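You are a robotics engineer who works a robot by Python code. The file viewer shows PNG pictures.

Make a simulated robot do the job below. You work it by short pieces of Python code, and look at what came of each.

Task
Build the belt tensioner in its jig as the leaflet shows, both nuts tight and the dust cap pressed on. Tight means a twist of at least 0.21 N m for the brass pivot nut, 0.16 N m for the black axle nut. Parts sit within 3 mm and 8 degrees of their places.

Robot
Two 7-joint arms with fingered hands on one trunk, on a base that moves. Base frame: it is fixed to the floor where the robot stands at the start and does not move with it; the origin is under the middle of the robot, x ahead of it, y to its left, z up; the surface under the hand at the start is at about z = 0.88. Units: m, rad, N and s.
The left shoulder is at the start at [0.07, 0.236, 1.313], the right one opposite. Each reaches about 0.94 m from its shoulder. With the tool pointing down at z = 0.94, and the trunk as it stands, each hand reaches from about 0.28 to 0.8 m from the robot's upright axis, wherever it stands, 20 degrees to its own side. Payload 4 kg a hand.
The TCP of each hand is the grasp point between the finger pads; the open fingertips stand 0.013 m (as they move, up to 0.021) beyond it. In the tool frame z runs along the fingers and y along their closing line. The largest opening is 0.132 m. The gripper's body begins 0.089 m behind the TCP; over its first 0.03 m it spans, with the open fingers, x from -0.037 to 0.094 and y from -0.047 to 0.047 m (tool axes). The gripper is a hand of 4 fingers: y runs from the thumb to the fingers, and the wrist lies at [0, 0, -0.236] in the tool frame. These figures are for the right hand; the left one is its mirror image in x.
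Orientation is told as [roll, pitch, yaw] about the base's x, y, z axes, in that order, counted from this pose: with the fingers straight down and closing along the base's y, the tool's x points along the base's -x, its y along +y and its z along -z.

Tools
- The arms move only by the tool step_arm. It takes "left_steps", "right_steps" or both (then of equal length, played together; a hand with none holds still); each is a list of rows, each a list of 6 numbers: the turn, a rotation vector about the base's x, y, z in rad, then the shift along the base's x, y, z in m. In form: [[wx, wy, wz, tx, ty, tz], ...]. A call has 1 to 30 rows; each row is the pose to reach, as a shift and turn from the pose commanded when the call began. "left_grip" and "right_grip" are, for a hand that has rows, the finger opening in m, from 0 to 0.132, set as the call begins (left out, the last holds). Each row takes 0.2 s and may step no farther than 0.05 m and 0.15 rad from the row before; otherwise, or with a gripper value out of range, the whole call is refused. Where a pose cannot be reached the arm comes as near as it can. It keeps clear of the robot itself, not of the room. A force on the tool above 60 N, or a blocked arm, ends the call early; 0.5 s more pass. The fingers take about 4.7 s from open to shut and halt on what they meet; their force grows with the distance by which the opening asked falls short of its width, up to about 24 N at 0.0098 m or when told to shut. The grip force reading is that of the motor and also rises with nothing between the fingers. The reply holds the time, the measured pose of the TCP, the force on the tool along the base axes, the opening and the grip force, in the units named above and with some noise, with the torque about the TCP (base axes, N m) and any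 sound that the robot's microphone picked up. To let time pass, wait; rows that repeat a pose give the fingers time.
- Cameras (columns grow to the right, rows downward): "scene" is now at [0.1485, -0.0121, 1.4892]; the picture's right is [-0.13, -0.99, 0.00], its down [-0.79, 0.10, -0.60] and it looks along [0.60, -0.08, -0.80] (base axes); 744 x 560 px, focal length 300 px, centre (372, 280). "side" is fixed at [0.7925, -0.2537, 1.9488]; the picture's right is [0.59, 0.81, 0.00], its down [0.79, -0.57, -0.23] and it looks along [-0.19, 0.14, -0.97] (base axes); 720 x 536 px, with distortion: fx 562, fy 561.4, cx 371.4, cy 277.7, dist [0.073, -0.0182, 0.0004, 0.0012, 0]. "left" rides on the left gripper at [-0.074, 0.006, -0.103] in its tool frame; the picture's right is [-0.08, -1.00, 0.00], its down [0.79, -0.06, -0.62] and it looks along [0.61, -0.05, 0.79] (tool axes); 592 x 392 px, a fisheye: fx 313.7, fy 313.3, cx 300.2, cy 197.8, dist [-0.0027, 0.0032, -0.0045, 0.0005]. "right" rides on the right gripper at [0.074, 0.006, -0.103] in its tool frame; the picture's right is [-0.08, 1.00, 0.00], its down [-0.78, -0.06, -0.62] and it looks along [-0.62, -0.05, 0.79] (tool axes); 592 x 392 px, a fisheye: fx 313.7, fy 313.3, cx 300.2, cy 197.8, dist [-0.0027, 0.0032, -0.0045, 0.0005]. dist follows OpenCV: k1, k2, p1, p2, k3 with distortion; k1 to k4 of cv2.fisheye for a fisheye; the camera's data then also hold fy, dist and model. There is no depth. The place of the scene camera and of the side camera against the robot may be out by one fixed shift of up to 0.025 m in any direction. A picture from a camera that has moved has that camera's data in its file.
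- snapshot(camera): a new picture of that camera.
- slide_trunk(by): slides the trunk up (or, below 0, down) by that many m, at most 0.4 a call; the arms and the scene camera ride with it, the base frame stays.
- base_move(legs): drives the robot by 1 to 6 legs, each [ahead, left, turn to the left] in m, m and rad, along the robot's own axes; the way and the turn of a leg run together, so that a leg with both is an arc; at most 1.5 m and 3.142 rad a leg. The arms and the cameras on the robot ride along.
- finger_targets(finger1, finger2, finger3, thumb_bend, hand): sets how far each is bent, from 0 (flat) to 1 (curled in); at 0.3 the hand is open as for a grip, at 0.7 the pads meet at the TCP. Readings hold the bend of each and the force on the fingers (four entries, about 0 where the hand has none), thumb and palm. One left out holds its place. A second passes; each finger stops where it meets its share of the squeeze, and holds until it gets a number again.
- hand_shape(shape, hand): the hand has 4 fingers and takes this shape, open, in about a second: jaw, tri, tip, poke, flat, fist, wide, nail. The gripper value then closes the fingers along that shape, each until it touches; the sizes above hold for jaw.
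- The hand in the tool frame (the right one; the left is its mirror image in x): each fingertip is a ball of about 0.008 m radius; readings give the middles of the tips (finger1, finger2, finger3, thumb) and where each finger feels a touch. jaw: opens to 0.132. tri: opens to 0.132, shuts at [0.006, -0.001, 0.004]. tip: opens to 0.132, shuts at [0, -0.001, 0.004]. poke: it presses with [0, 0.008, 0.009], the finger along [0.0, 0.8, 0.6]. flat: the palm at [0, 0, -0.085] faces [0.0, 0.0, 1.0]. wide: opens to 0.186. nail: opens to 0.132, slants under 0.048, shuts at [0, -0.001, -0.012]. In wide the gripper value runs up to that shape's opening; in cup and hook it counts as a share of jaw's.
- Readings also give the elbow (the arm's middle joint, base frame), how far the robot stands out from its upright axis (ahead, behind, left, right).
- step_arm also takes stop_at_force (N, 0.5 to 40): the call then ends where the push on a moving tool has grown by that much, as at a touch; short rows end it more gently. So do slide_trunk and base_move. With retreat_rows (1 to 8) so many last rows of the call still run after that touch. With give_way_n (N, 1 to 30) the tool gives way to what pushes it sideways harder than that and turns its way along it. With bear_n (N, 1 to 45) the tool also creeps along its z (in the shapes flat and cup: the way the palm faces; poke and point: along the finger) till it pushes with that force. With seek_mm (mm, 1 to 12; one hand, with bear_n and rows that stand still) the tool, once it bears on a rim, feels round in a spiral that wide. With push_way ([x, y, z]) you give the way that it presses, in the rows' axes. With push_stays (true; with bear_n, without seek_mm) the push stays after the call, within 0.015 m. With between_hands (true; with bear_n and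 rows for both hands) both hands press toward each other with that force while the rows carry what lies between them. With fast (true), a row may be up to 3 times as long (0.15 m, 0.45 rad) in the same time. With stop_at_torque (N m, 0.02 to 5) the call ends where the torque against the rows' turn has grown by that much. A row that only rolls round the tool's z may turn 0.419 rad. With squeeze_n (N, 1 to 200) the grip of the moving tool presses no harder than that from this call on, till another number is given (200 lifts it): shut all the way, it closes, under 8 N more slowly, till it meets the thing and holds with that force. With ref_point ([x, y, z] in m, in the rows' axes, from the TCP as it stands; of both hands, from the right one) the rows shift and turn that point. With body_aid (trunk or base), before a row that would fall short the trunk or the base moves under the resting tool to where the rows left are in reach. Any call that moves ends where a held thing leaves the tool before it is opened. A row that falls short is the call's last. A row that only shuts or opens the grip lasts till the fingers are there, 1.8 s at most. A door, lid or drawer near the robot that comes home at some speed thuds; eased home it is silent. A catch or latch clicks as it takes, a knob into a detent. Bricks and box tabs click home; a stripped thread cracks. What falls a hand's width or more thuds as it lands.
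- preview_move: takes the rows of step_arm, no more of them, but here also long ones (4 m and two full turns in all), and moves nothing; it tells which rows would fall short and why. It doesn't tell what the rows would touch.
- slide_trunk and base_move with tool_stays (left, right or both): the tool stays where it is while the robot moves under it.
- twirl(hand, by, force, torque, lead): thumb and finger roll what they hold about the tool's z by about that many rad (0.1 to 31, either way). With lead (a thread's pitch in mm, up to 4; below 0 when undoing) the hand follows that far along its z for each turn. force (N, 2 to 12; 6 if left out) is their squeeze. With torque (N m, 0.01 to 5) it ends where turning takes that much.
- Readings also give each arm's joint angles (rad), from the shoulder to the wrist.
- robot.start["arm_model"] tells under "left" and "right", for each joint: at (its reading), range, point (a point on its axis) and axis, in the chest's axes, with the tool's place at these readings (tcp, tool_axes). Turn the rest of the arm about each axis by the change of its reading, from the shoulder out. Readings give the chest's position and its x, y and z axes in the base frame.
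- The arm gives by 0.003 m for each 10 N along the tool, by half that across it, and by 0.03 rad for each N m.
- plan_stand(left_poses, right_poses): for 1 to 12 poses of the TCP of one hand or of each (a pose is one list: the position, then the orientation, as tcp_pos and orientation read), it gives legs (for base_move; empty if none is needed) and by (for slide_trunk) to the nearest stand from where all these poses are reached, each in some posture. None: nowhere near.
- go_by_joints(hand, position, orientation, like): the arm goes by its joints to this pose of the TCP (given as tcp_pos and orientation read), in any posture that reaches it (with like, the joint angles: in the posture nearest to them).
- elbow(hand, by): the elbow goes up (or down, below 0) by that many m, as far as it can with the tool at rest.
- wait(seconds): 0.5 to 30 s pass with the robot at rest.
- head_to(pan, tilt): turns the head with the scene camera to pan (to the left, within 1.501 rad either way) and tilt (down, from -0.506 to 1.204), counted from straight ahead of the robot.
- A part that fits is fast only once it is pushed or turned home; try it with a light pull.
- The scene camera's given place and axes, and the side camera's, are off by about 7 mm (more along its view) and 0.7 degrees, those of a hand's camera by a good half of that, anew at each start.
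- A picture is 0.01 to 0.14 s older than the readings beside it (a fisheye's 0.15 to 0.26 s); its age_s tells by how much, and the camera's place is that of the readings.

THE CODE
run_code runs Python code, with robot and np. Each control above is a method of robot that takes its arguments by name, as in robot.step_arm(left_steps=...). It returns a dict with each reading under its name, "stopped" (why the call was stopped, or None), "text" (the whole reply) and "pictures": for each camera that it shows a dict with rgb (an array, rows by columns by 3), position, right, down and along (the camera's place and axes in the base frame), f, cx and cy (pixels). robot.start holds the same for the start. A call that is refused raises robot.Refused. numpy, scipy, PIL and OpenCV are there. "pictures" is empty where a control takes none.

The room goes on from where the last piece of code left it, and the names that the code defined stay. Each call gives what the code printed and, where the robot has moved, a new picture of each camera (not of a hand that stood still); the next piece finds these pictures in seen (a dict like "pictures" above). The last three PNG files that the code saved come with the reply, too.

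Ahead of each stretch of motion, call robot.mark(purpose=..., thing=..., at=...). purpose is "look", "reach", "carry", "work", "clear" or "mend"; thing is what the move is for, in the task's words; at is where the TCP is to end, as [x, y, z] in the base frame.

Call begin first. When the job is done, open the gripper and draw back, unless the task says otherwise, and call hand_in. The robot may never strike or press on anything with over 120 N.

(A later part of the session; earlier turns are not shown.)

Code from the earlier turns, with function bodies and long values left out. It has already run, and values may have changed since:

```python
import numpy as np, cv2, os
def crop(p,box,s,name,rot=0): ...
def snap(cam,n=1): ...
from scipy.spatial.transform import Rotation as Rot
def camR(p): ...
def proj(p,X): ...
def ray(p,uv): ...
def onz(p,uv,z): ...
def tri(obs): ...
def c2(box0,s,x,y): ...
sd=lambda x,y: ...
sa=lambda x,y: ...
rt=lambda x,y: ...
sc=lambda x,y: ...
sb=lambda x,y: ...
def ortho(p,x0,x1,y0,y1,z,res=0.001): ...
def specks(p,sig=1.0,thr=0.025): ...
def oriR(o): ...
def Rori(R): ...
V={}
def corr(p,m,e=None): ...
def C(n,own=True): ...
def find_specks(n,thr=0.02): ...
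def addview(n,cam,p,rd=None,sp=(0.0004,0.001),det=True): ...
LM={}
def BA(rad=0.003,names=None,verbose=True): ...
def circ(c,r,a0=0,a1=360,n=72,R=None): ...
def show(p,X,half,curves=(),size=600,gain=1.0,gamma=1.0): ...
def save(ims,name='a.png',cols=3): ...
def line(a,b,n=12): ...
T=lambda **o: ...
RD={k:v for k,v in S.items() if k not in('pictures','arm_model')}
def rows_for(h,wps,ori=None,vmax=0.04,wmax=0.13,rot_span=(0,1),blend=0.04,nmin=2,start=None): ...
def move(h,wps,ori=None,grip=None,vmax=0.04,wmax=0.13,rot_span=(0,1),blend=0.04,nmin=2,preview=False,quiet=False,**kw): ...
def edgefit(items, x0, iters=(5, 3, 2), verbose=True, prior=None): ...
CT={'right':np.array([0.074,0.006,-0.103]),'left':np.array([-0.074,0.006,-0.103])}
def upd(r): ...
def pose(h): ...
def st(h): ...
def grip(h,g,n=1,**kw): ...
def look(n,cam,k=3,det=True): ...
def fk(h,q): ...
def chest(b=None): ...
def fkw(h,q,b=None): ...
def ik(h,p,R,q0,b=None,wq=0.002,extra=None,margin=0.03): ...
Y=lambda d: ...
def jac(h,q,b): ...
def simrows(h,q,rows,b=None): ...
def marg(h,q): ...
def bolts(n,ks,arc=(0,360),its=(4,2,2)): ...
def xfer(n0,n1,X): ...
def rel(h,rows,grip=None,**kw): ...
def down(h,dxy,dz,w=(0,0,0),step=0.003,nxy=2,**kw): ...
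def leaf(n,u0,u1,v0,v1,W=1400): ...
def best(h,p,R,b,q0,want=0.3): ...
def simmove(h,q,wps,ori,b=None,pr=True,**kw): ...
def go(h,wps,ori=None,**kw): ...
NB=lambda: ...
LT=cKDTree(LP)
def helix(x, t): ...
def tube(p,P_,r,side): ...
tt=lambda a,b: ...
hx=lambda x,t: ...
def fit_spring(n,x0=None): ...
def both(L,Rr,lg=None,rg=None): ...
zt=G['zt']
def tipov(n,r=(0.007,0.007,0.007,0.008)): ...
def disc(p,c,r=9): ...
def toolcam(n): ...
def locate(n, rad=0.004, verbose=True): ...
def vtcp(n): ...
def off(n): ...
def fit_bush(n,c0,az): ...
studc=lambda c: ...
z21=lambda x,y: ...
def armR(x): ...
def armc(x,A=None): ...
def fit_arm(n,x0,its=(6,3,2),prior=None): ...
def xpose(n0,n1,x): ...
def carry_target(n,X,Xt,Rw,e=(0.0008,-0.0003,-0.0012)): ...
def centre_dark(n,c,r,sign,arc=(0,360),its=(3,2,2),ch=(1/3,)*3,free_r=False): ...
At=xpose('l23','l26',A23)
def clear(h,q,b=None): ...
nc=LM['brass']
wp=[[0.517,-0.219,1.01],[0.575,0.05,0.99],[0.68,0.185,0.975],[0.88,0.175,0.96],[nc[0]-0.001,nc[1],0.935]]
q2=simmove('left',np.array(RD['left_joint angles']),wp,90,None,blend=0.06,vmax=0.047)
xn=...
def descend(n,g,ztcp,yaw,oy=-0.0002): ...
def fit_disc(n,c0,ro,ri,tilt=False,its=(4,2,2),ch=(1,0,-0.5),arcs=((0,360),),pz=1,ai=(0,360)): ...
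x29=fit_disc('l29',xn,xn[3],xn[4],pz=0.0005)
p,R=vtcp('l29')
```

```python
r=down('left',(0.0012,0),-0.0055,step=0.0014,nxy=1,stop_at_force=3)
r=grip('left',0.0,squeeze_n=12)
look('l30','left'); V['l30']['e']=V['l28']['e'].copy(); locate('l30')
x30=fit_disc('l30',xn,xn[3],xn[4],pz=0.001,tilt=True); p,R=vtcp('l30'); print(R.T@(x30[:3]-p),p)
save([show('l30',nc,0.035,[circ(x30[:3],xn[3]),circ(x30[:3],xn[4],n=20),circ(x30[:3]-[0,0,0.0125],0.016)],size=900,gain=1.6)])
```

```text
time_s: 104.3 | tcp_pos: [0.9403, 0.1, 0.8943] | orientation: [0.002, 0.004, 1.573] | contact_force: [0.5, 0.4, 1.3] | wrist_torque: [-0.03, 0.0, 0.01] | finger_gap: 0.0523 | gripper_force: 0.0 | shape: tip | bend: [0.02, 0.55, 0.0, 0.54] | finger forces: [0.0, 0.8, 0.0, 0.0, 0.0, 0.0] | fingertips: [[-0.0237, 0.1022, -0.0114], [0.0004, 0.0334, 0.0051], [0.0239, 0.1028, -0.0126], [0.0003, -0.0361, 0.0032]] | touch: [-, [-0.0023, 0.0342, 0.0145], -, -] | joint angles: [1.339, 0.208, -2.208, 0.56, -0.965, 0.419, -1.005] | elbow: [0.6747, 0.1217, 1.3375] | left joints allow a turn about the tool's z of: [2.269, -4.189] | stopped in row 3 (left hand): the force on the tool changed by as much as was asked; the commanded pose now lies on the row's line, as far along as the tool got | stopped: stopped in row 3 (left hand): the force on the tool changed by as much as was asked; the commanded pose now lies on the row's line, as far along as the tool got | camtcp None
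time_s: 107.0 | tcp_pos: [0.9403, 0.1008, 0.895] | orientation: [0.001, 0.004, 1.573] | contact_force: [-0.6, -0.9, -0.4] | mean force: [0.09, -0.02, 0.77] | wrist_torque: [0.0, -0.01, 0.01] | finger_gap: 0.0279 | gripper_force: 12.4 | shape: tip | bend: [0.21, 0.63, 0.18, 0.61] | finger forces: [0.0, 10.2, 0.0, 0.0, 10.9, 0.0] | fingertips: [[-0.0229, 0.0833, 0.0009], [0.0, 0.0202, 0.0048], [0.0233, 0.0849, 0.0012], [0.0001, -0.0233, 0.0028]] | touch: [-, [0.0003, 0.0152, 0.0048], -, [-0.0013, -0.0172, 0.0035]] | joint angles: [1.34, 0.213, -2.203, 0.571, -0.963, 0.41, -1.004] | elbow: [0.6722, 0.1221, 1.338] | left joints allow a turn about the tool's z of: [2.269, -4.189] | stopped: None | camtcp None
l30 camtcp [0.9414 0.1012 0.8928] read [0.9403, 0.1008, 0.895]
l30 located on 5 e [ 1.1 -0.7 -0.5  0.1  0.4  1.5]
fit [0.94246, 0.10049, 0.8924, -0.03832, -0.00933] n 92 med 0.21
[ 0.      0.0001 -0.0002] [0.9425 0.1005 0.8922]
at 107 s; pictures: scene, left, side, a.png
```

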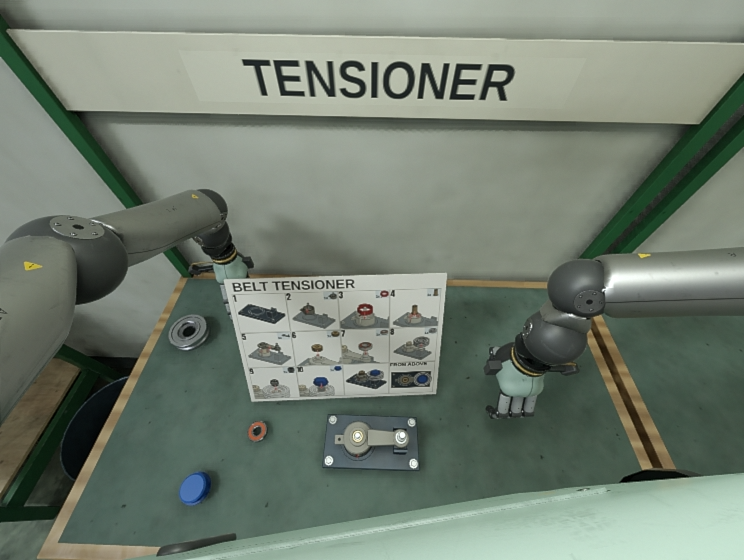

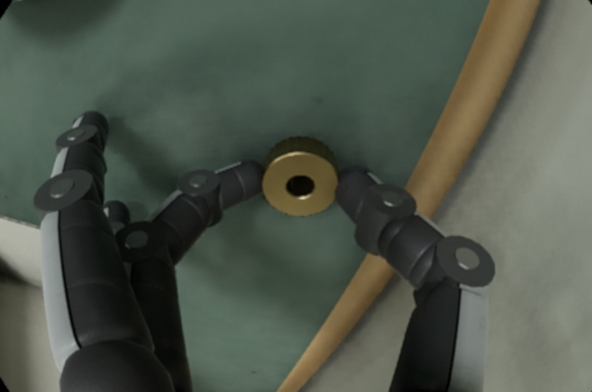

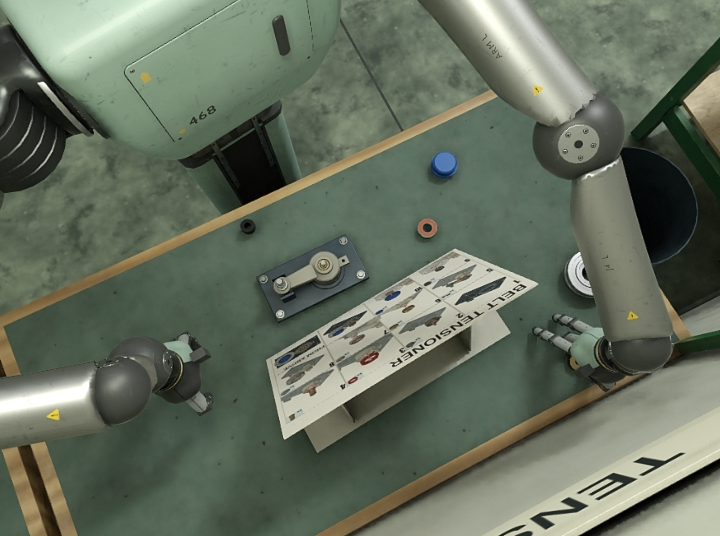

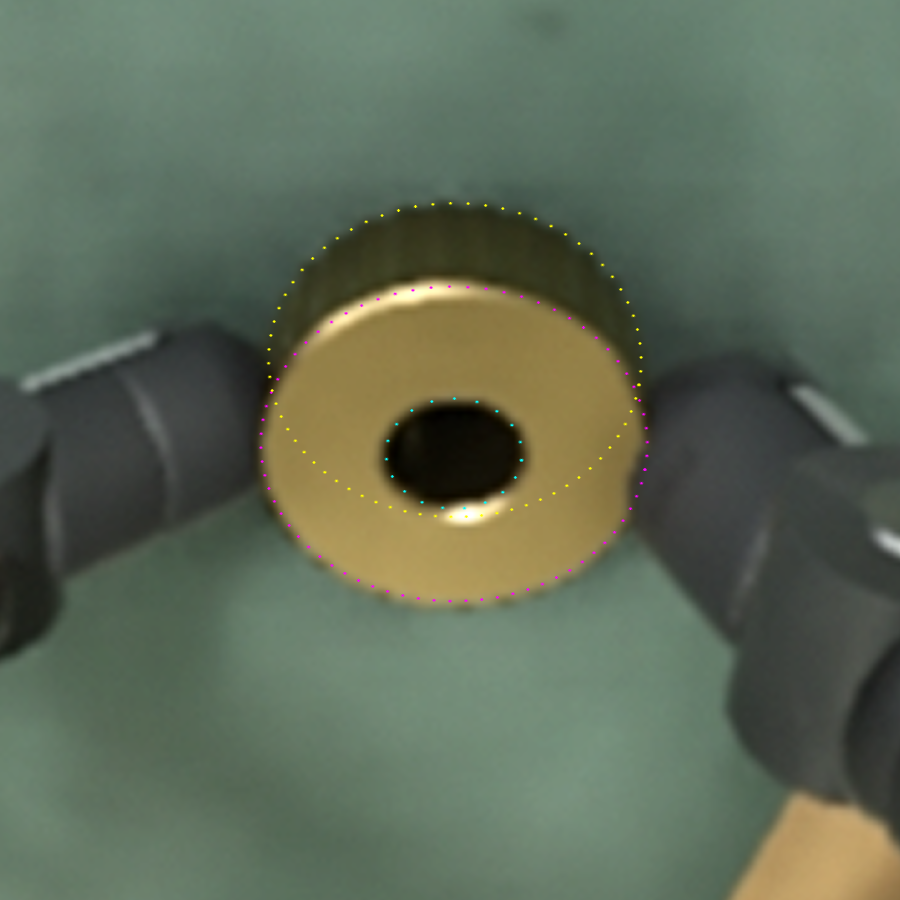

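```python
print('stud',T(side28=proj(C('side28'),[0.527,-0.1735,0.9577])[0],r28=proj(C('r28'),[0.527,-0.1735,0.9577])[0])[0])
wp=[[0.94,0.102,0.955],[0.87,0.175,0.965],[0.68,0.185,0.975],[0.575,0.05,0.985],[0.53,-0.12,0.99],[0.526,-0.173,0.981]]
q2=simmove('left',np.array(RD['left_joint angles']),wp,130,None,blend=0.06,vmax=0.045,rot_span=(0.5,0.95))
robot.mark(purpose='carry',thing='brass pivot nut',at=[0.526,-0.173,0.965])
r=go('left',wp,130,blend=0.06,vmax=0.045,rot_span=(0.5,0.95))
look('l31','left'); locate('l31'); look('r31','right'); locate('r31')
x31=fit_disc('l31',xfer('l30','l31',x30[:3]),xn[3],xn[4],pz=0.0003,tilt=True); p,R=vtcp('l31'); print(R.T@(x31[:3]-p),p)
PV=np.array([0.527,-0.1735])
nutc=lambda x:[circ(x[:3],xn[3],n=40),circ(x[:3]-[0,0,0.0125],0.016,n=40)]
save([show(n,[*PV,0.955],0.05,nutc(x31)+[circ([*PV,0.9577],0.004,n=16),circ([*PV,0.9418],0.0163,n=40),circ([*PV,0.931],0.0285)],size=900,gain=1.4) for n in('l31','r31')])
```

```text
stud [ 0.527  -0.1735  0.9577]
 rows 20 err 0.0 marg 0.1 clr [0.087 0.104 0.079 0.156 0.048 0.055] q [ 1.37  0.03 -1.93  2.14 -1.36 -0.36  1.24] elbow [0.68 0.05 1.36]
time_s: 112.0 | tcp_pos: [0.5263, -0.173, 0.981] | orientation: [0.006, 0.003, 2.264] | contact_force: [-0.3, 0.1, -0.7] | wrist_torque: [-0.02, 0.01, 0.03] | finger_gap: 0.0278 | gripper_force: 11.7 | shape: tip | bend: [0.27, 0.63, 0.26, 0.61] | finger forces: [0.0, 10.4, 0.1, 0.1, 10.4, 0.1] | fingertips: [[-0.0229, 0.0768, 0.0036], [0.0, 0.0202, 0.0048], [0.0229, 0.0787, 0.0039], [0.0001, -0.0233, 0.0028]] | touch: [-, [0.0003, 0.0146, 0.0052], -, [0.0001, -0.0155, 0.0036]] | joint angles: [1.477, -0.01, -2.019, 2.164, -1.236, -0.328, 1.265] | elbow: [0.6885, 0.0401, 1.3892] | left joints allow a turn about the tool's z of: [4.363, -1.745] | stopped: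 None | camtcp None
l31 camtcp [ 0.526  -0.1738  0.9819] read [0.5263, -0.173, 0.981]
l31 located on 6 e [-0.3  1.8 -0.7  0.2  0.3  0.5]
r31 camtcp [ 0.5704 -0.4622  0.9776] read [0.5699, -0.4627, 0.979]
r31 located on 26 e [ 0.9  0.1  0.   0.4 -0.2  0.2]
fit [0.52581, -0.17208, 0.98086, -0.05044, -0.01069] n 87 med 0.26
[ 0.0002 -0.      0.0003] [ 0.5257 -0.1719  0.9812]
at 112 s; pictures: scene, left, side, a.png
```

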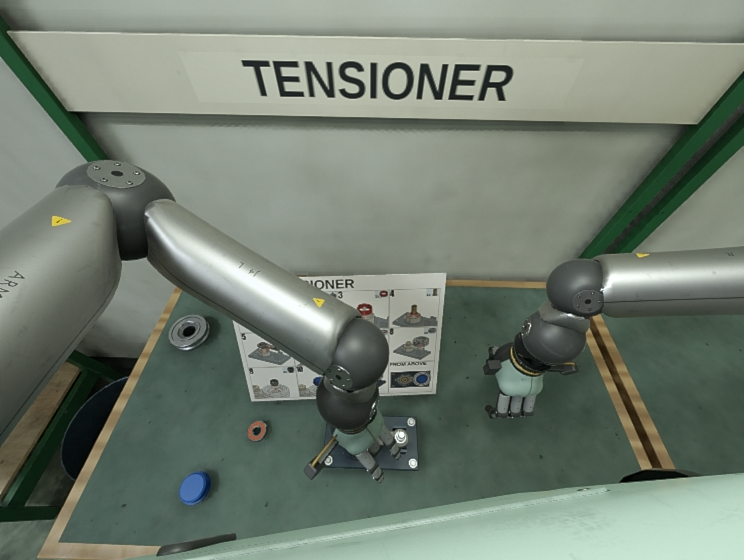

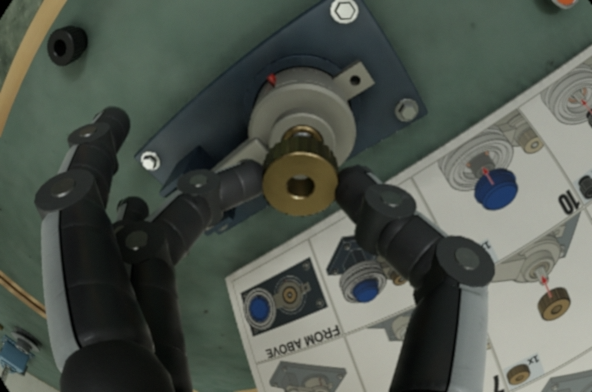

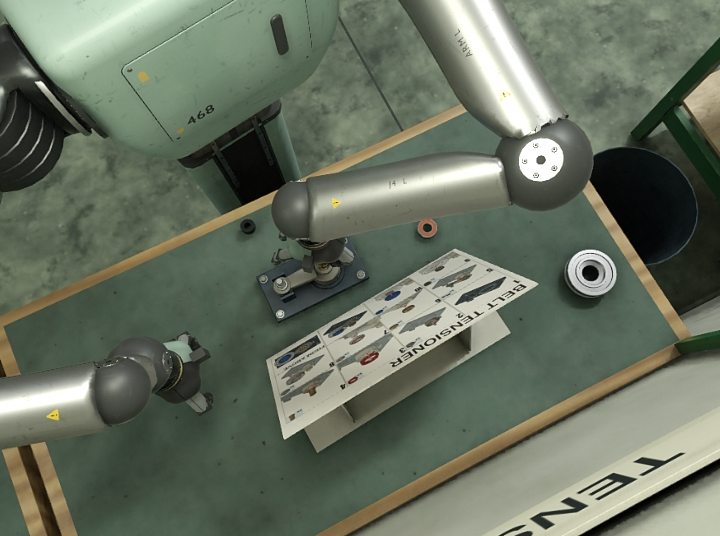

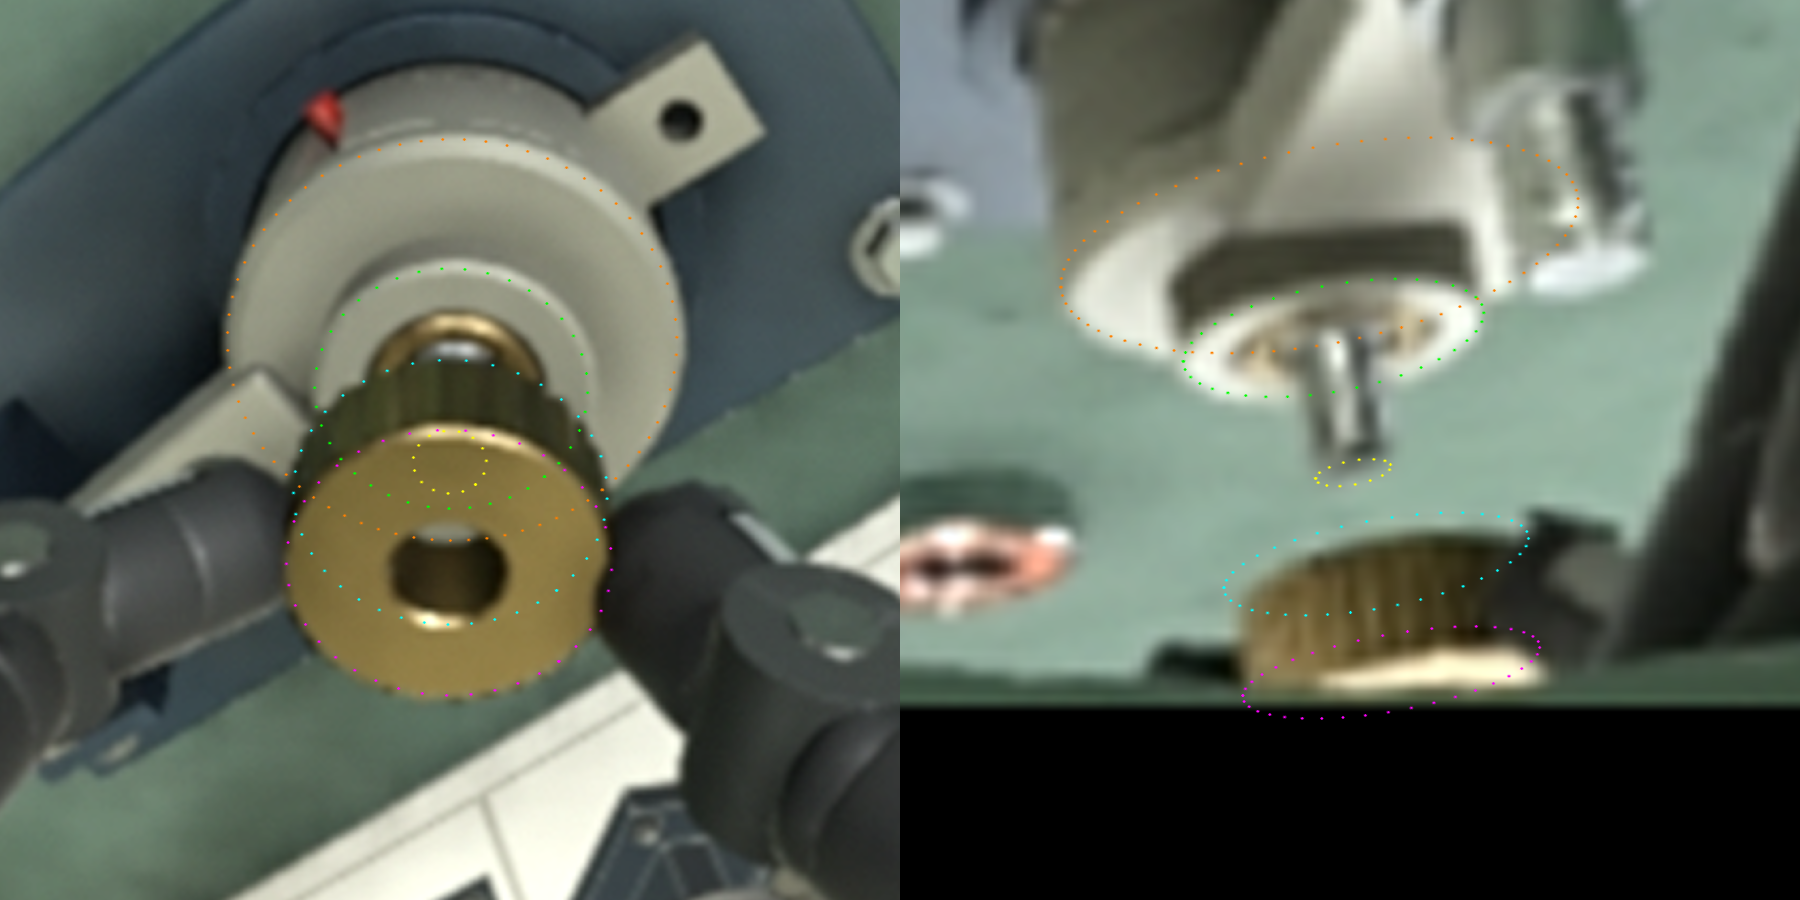

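```python
bolts('l31',['bNL','bFL','bNR']); locate('l31')
x31=fit_disc('l31',xfer('l30','l31',x30[:3]),xn[3],xn[4],pz=0.0003,tilt=False)
b31=edgefit([('l31',lambda x:circ([*x,0.942],0.0072,60,200,25),1,(1,0,-1))],PV+[0,0.001],iters=(3,2,2))
b31b=edgefit([('l31',lambda x:circ([*x[:2],0.9305],x[2],-5,60,20),-1),('l31',lambda x:circ([*x[:2],0.9305],x[2],185,225,15),-1)],[*PV,0.0287],iters=(3,2,2),prior=[1,1,0.0002])
s31=edgefit([('r31',lambda x:line([x[0]+0.0047,PV[1],0.946],[x[0]+0.0047,PV[1],0.955]),0),('r31',lambda x:line([x[0]-0.0047,PV[1],0.946],[x[0]-0.0047,PV[1],0.955]),0)],[PV[0]],iters=(2,2))
n31=edgefit([('r31',lambda x:line([x[0]+0.0158,x31[1]+0.002,x[1]+0.002],[x[0]+0.0158,x31[1]+0.002,x[1]+0.008]),0),('r31',lambda x:circ([x[0],x31[1],x[1]],0.016,250,350,20),1)],[x31[0]-0.001,0.970],iters=(2,2))
print(x31,b31,b31b,s31,n31)
save([show(n,[*PV,0.955],0.05,nutc(x31)+[circ([*b31,0.9577],0.004,n=16),circ([*b31,0.9418],0.0163,n=40),circ([*b31,0.942],0.0072,n=20)],size=900,gain=1.4) for n in('l31','r31')])
```

```text
l31 bNL [0.2 0. ]
l31 bFL [-0.3  0.2]
l31 bNR [-0.   0.4]
l31 located on 9 e [-0.4  1.6 -0.4  0.9  0.5  0.8]
fit [0.52502, -0.17145, 0.98281, -1e-05, -0.0] n 86 med 0.4
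fit [0.52715, -0.17323] n 25 med 0.2
fit [0.5273, -0.17356, 0.02935] n 35 med 0.1
fit [0.52671] n 24 med 0.85
fit [0.52471, 0.97038] n 29 med 0.17
[ 0.525  -0.1714  0.9828 -0.     -0.    ] [ 0.5271 -0.1732] [ 0.5273 -0.1736  0.0293] [0.5267] [0.5247 0.9704]
at 112 s; pictures: a.png
```

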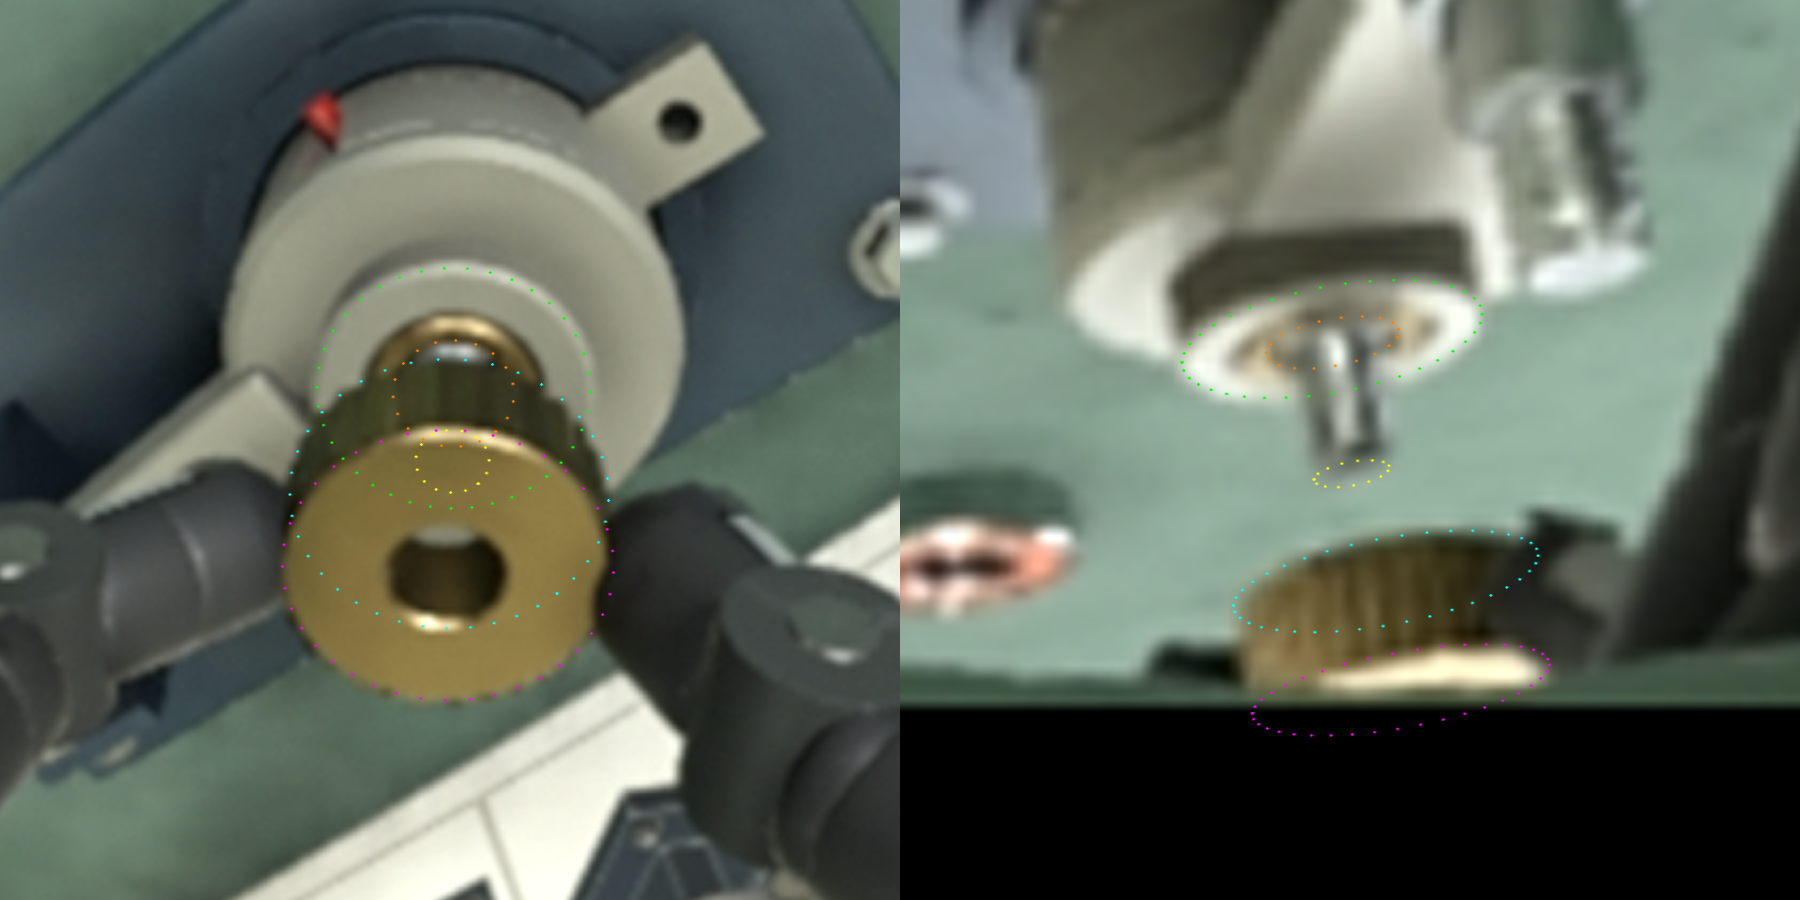

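```python
zs=np.r_[-0.002,-0.005,-0.008,np.arange(-0.010,-0.0285,-0.0015)]; u=np.minimum(1,np.arange(1,len(zs)+1)/2)[:,None]
r=rel('left',np.c_[u*[0.003,-0.002,0],u*[0.002,-0.0019],zs],stop_at_force=3)
look('l32','left'); bolts('l32',['bNL','bFL'],its=(6,3,2)); locate('l32'); look('r32','right'); locate('r32')
x32=fit_disc('l32',xfer('l31','l32',x31[:3]),xn[3],xn[4],pz=0.0001,tilt=True); print(xfer('l31','l32',x31[:3]))
save([show(n,[*PV,0.955],0.05,nutc(x32)+[circ([*b31,0.9577],0.004,n=16),circ([*b31,0.9418],0.0163,n=40)],size=900,gain=1.4) for n in('l32','r32')])
```

```text
time_s: 115.0 | tcp_pos: [0.5276, -0.1742, 0.9611] | orientation: [-0.006, 0.003, 2.267] | contact_force: [-1.6, -1.6, -0.3] | wrist_torque: [-0.01, 0.01, -0.01] | finger_gap: 0.0276 | gripper_force: 12.0 | shape: tip | bend: [0.27, 0.63, 0.26, 0.61] | finger forces: [0.1, 11.7, 0.1, 0.0, 10.4, 0.0] | fingertips: [[-0.0229, 0.0768, 0.0036], [0.0006, 0.0207, 0.0055], [0.0229, 0.0787, 0.0039], [0.0001, -0.0233, 0.0028]] | touch: [-, [-0.0008, 0.0153, 0.005], -, [-0.0005, -0.0155, 0.0036]] | joint angles: [1.438, -0.028, -2.056, 2.112, -1.22, -0.363, 1.236] | elbow: [0.6835, 0.0359, 1.3741] | left joints allow a turn about the tool's z of: [4.363, -1.745] | stopped in row 12 (left hand): the force on the tool changed by as much as was asked; the commanded pose now lies on the row's line, as far along as the tool got | stopped: stopped in row 12 (left hand): the force on the tool changed by as much as was asked; the commanded pose now lies on the row's line, as far along as the tool got | camtcp None
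l32 camtcp [ 0.5269 -0.176   0.9624] read [0.5276, -0.1742, 0.9611]
l32 bNL [-1.5 -2.2]
l32 bFL [-1.  -1.7]
l32 located on 10 e [ 1.8  1.9 -1.5  0.5 -0.1 -0.8]
r32 camtcp [ 0.5704 -0.4621  0.9776] read [0.5699, -0.4627, 0.979]
r32 located on 24 e [ 1.1 -0.3 -0.1  1.1  0.3  0.3]
fit [0.52856, -0.17455, 0.95988, -0.05047, -0.02881] n 93 med 0.2
[ 0.5279 -0.1733  0.9621]
at 115 s; pictures: scene, left, side, a.png
```

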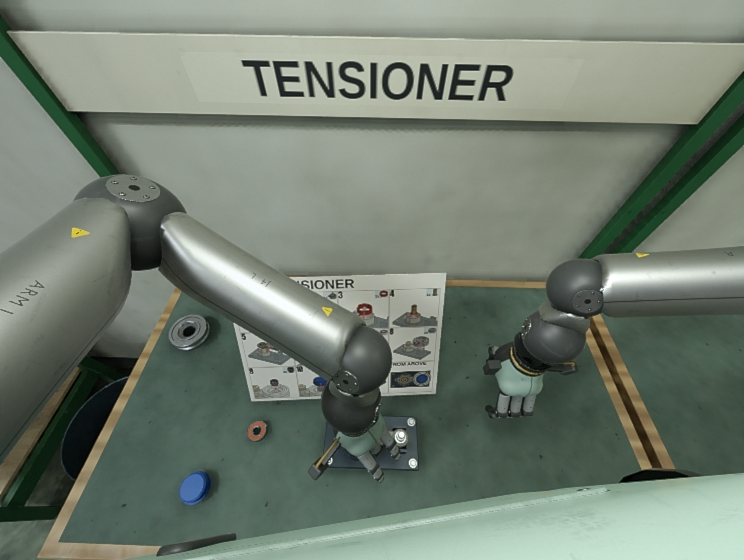

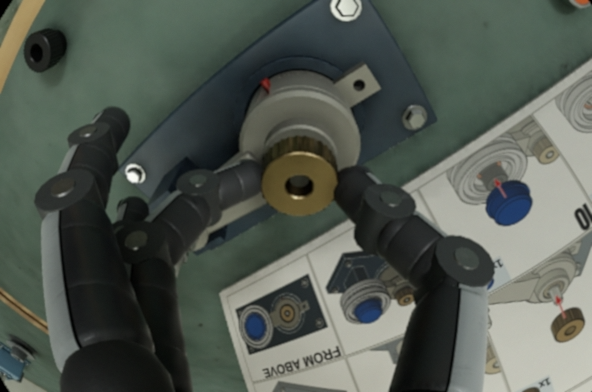

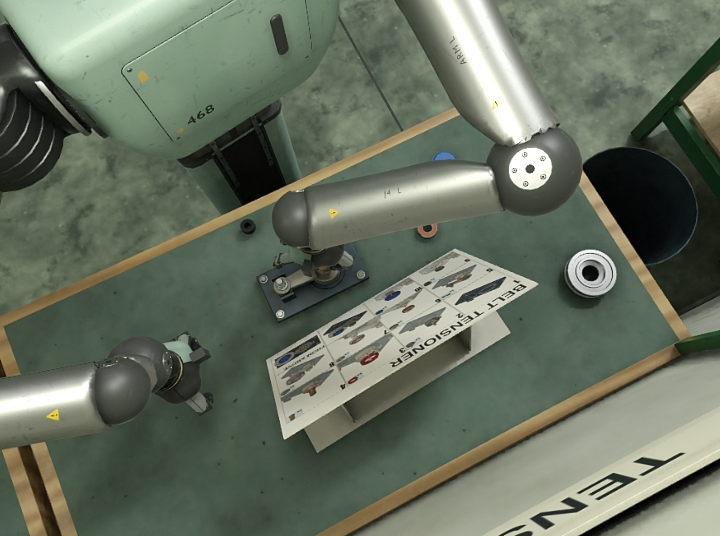

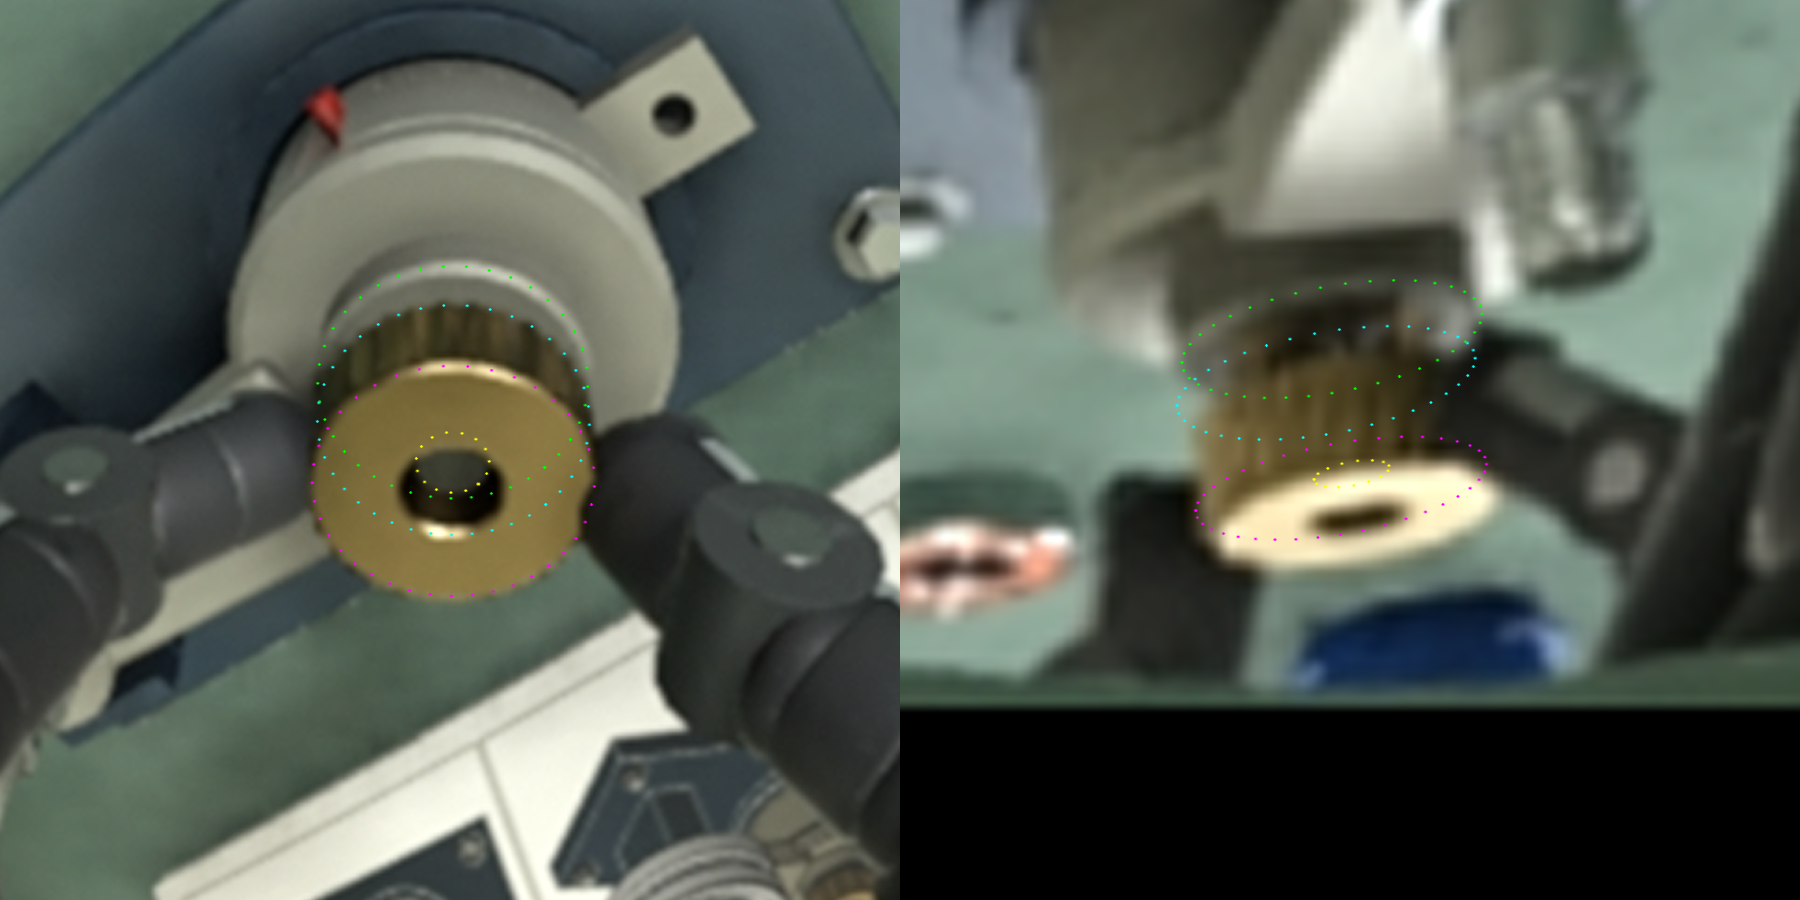

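```python
def turn(h,ang,step=0.25,lead=0,pre=0,dxy=(0,0),**kw):
    n=int(np.ceil(abs(ang)/step)); a=np.r_[np.zeros(pre),np.linspace(0,ang,n+1)[1:]]
    rows=np.zeros((len(a),6)); rows[:,2]=a; rows[:,5]=a/(2*np.pi)*lead; rows[:,3:5]=dxy
    pr=robot.preview_move(**{h+'_steps':rows.round(5).tolist()}); assert 'every row' in pr['text'],pr['text']
    return rel(h,rows,**kw)
def nutz(n,c,ro,ch=(1,0,-0.5),sign=-1):
    return edgefit([(n,lambda x:circ([x[0],c[1],x[1]],ro,0,360,60),sign,ch)],[c[0],c[2]],iters=(3,2,1.5))
z32=nutz('r32',[*PV,0.9625],0.0155)
robot.mark(purpose='work',thing='brass pivot nut',at=[0.527,-0.1745,0.954])
r=turn('left',-3.0,pre=2,dxy=(-0.0004,-0.0002),bear_n=3,stop_at_torque=0.15)
look('l33','left'); locate('l33'); look('r33','right'); locate('r33')
save([show(n,[*PV,0.955],0.05,[circ([z32[0],PV[1],z32[1]],0.0155)],size=900,gain=1.4) for n in('l33','r33')])
```

```text
fit [0.52681, 0.963] n 60 med 0.11
time_s: 118.4 | tcp_pos: [0.526, -0.1738, 0.962] | orientation: [-0.002, 0.003, -0.733] | contact_force: [-2.7, 0.8, 2.3] | wrist_torque: [0.04, 0.0, 0.05] | finger_gap: 0.0277 | gripper_force: 11.8 | shape: tip | bend: [0.27, 0.62, 0.26, 0.62] | finger forces: [0.0, 11.1, 0.0, 0.0, 11.7, 0.1] | fingertips: [[-0.0229, 0.0768, 0.0036], [0.0006, 0.0207, 0.0055], [0.0229, 0.0787, 0.0039], [0.0, -0.022, 0.0028]] | touch: [-, [0.0, 0.0168, 0.0043], -, [0.0002, -0.0149, 0.0034]] | joint angles: [1.669, -0.18, -2.255, 2.135, -0.908, -0.264, -1.686] | elbow: [0.6806, -0.0146, 1.4492] | left joints allow a turn about the tool's z of: [1.396, -4.712] | stopped: None | camtcp None
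l33 camtcp [ 0.5263 -0.176   0.961 ] read [0.526, -0.1738, 0.962]
l33 located on 10 e [-0.1  1.3 -1.9 -0.6 -0.4  4. ]
r33 camtcp [ 0.5702 -0.4619  0.9777] read [0.5697, -0.4624, 0.9791]
r33 located on 29 e [ 0.9  0.   0.2  0.4 -0.2  0.3]
at 118 s; pictures: scene, left, side, a.png
```

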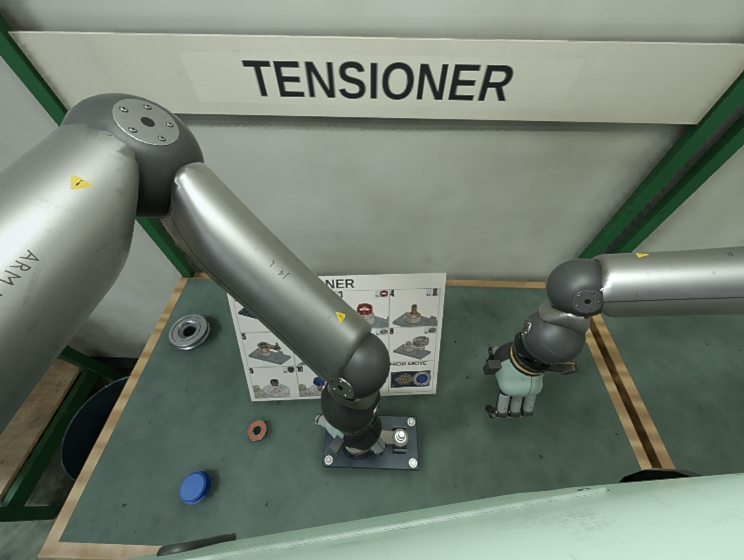

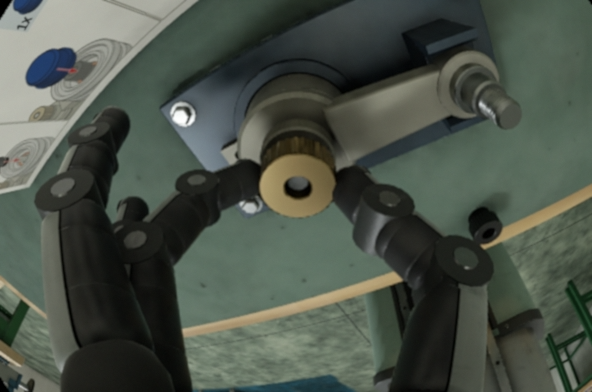

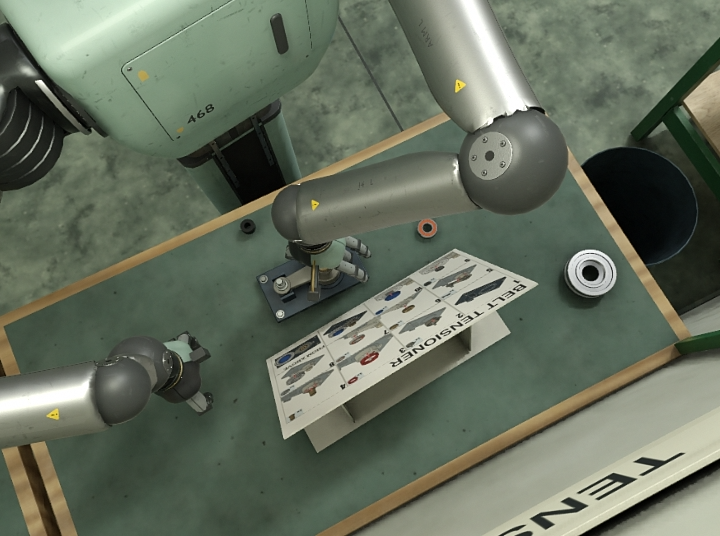

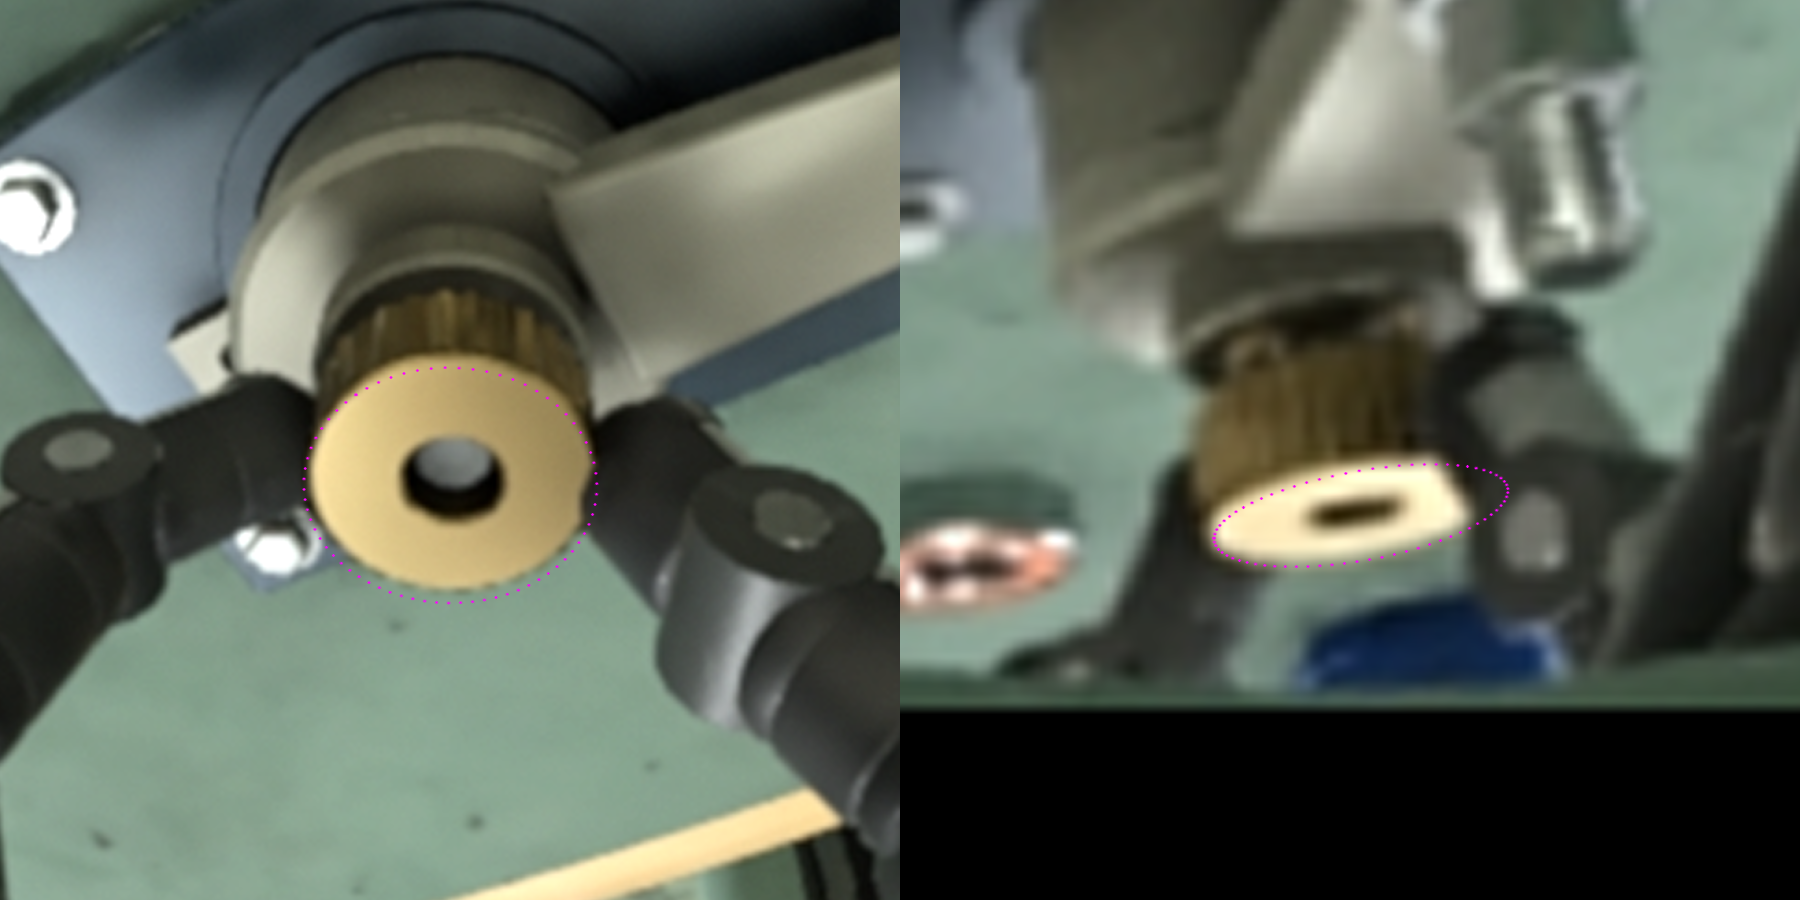

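```python
z33=nutz('r33',[*PV,0.962],0.0155)
r=upd(robot.twirl(hand='left',by=12.5,lead=1.5,torque=0.15)); st('left')
look('l34','left'); locate('l34'); look('r34','right'); locate('r34')
z34=nutz('r34',[*PV,0.9595],0.0155)
save([show(n,[*PV,0.955],0.05,[circ([z33[0],PV[1],z33[1]],0.0155)],size=900,gain=1.4) for n in('l34','r34')])
```

```text
fit [0.52711, 0.96227] n 46 med 0.1
time_s: 161.7 | tcp_pos: [0.5276, -0.1739, 0.9576] | orientation: [0.004, 0.014, -0.666] | contact_force: [-0.4, -0.8, 0.2] | mean force: [-0.26, -0.4, -0.33] | wrist_torque: [0.03, 0.0, 0.0] | finger_gap: 0.0368 | gripper_force: 0.2 | shape: tip | bend: [0.01, 0.58, 0.01, 0.59] | finger forces: [0.1, 0.1, 0.0, 0.0, 0.0, 0.1] | fingertips: [[-0.0229, 0.1025, -0.0112], [0.0002, 0.0272, 0.0064], [0.0232, 0.1025, -0.0114], [0.0001, -0.0292, 0.0037]] | joint angles: [1.421, -0.023, -2.053, 2.093, -1.227, -0.354, -1.717] | elbow: [0.6862, 0.0369, 1.371] | fingers rolled: 12.497 | strokes: 5 | stopped: None | camtcp None
l34 camtcp [ 0.5267 -0.176   0.9582] read [0.5276, -0.1739, 0.9576]
l34 located on 11 e [-0.4  1.6 -2.3  0.2  0.7  1.7]
r34 camtcp [ 0.5704 -0.4621  0.9776] read [0.57, -0.4626, 0.979]
r34 located on 29 e [ 1.4 -0.2  0.   0.6  0.8  1.4]
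fit [0.5265, 0.95924] n 52 med 0.08
at 162 s; pictures: scene, left, side, a.png
```

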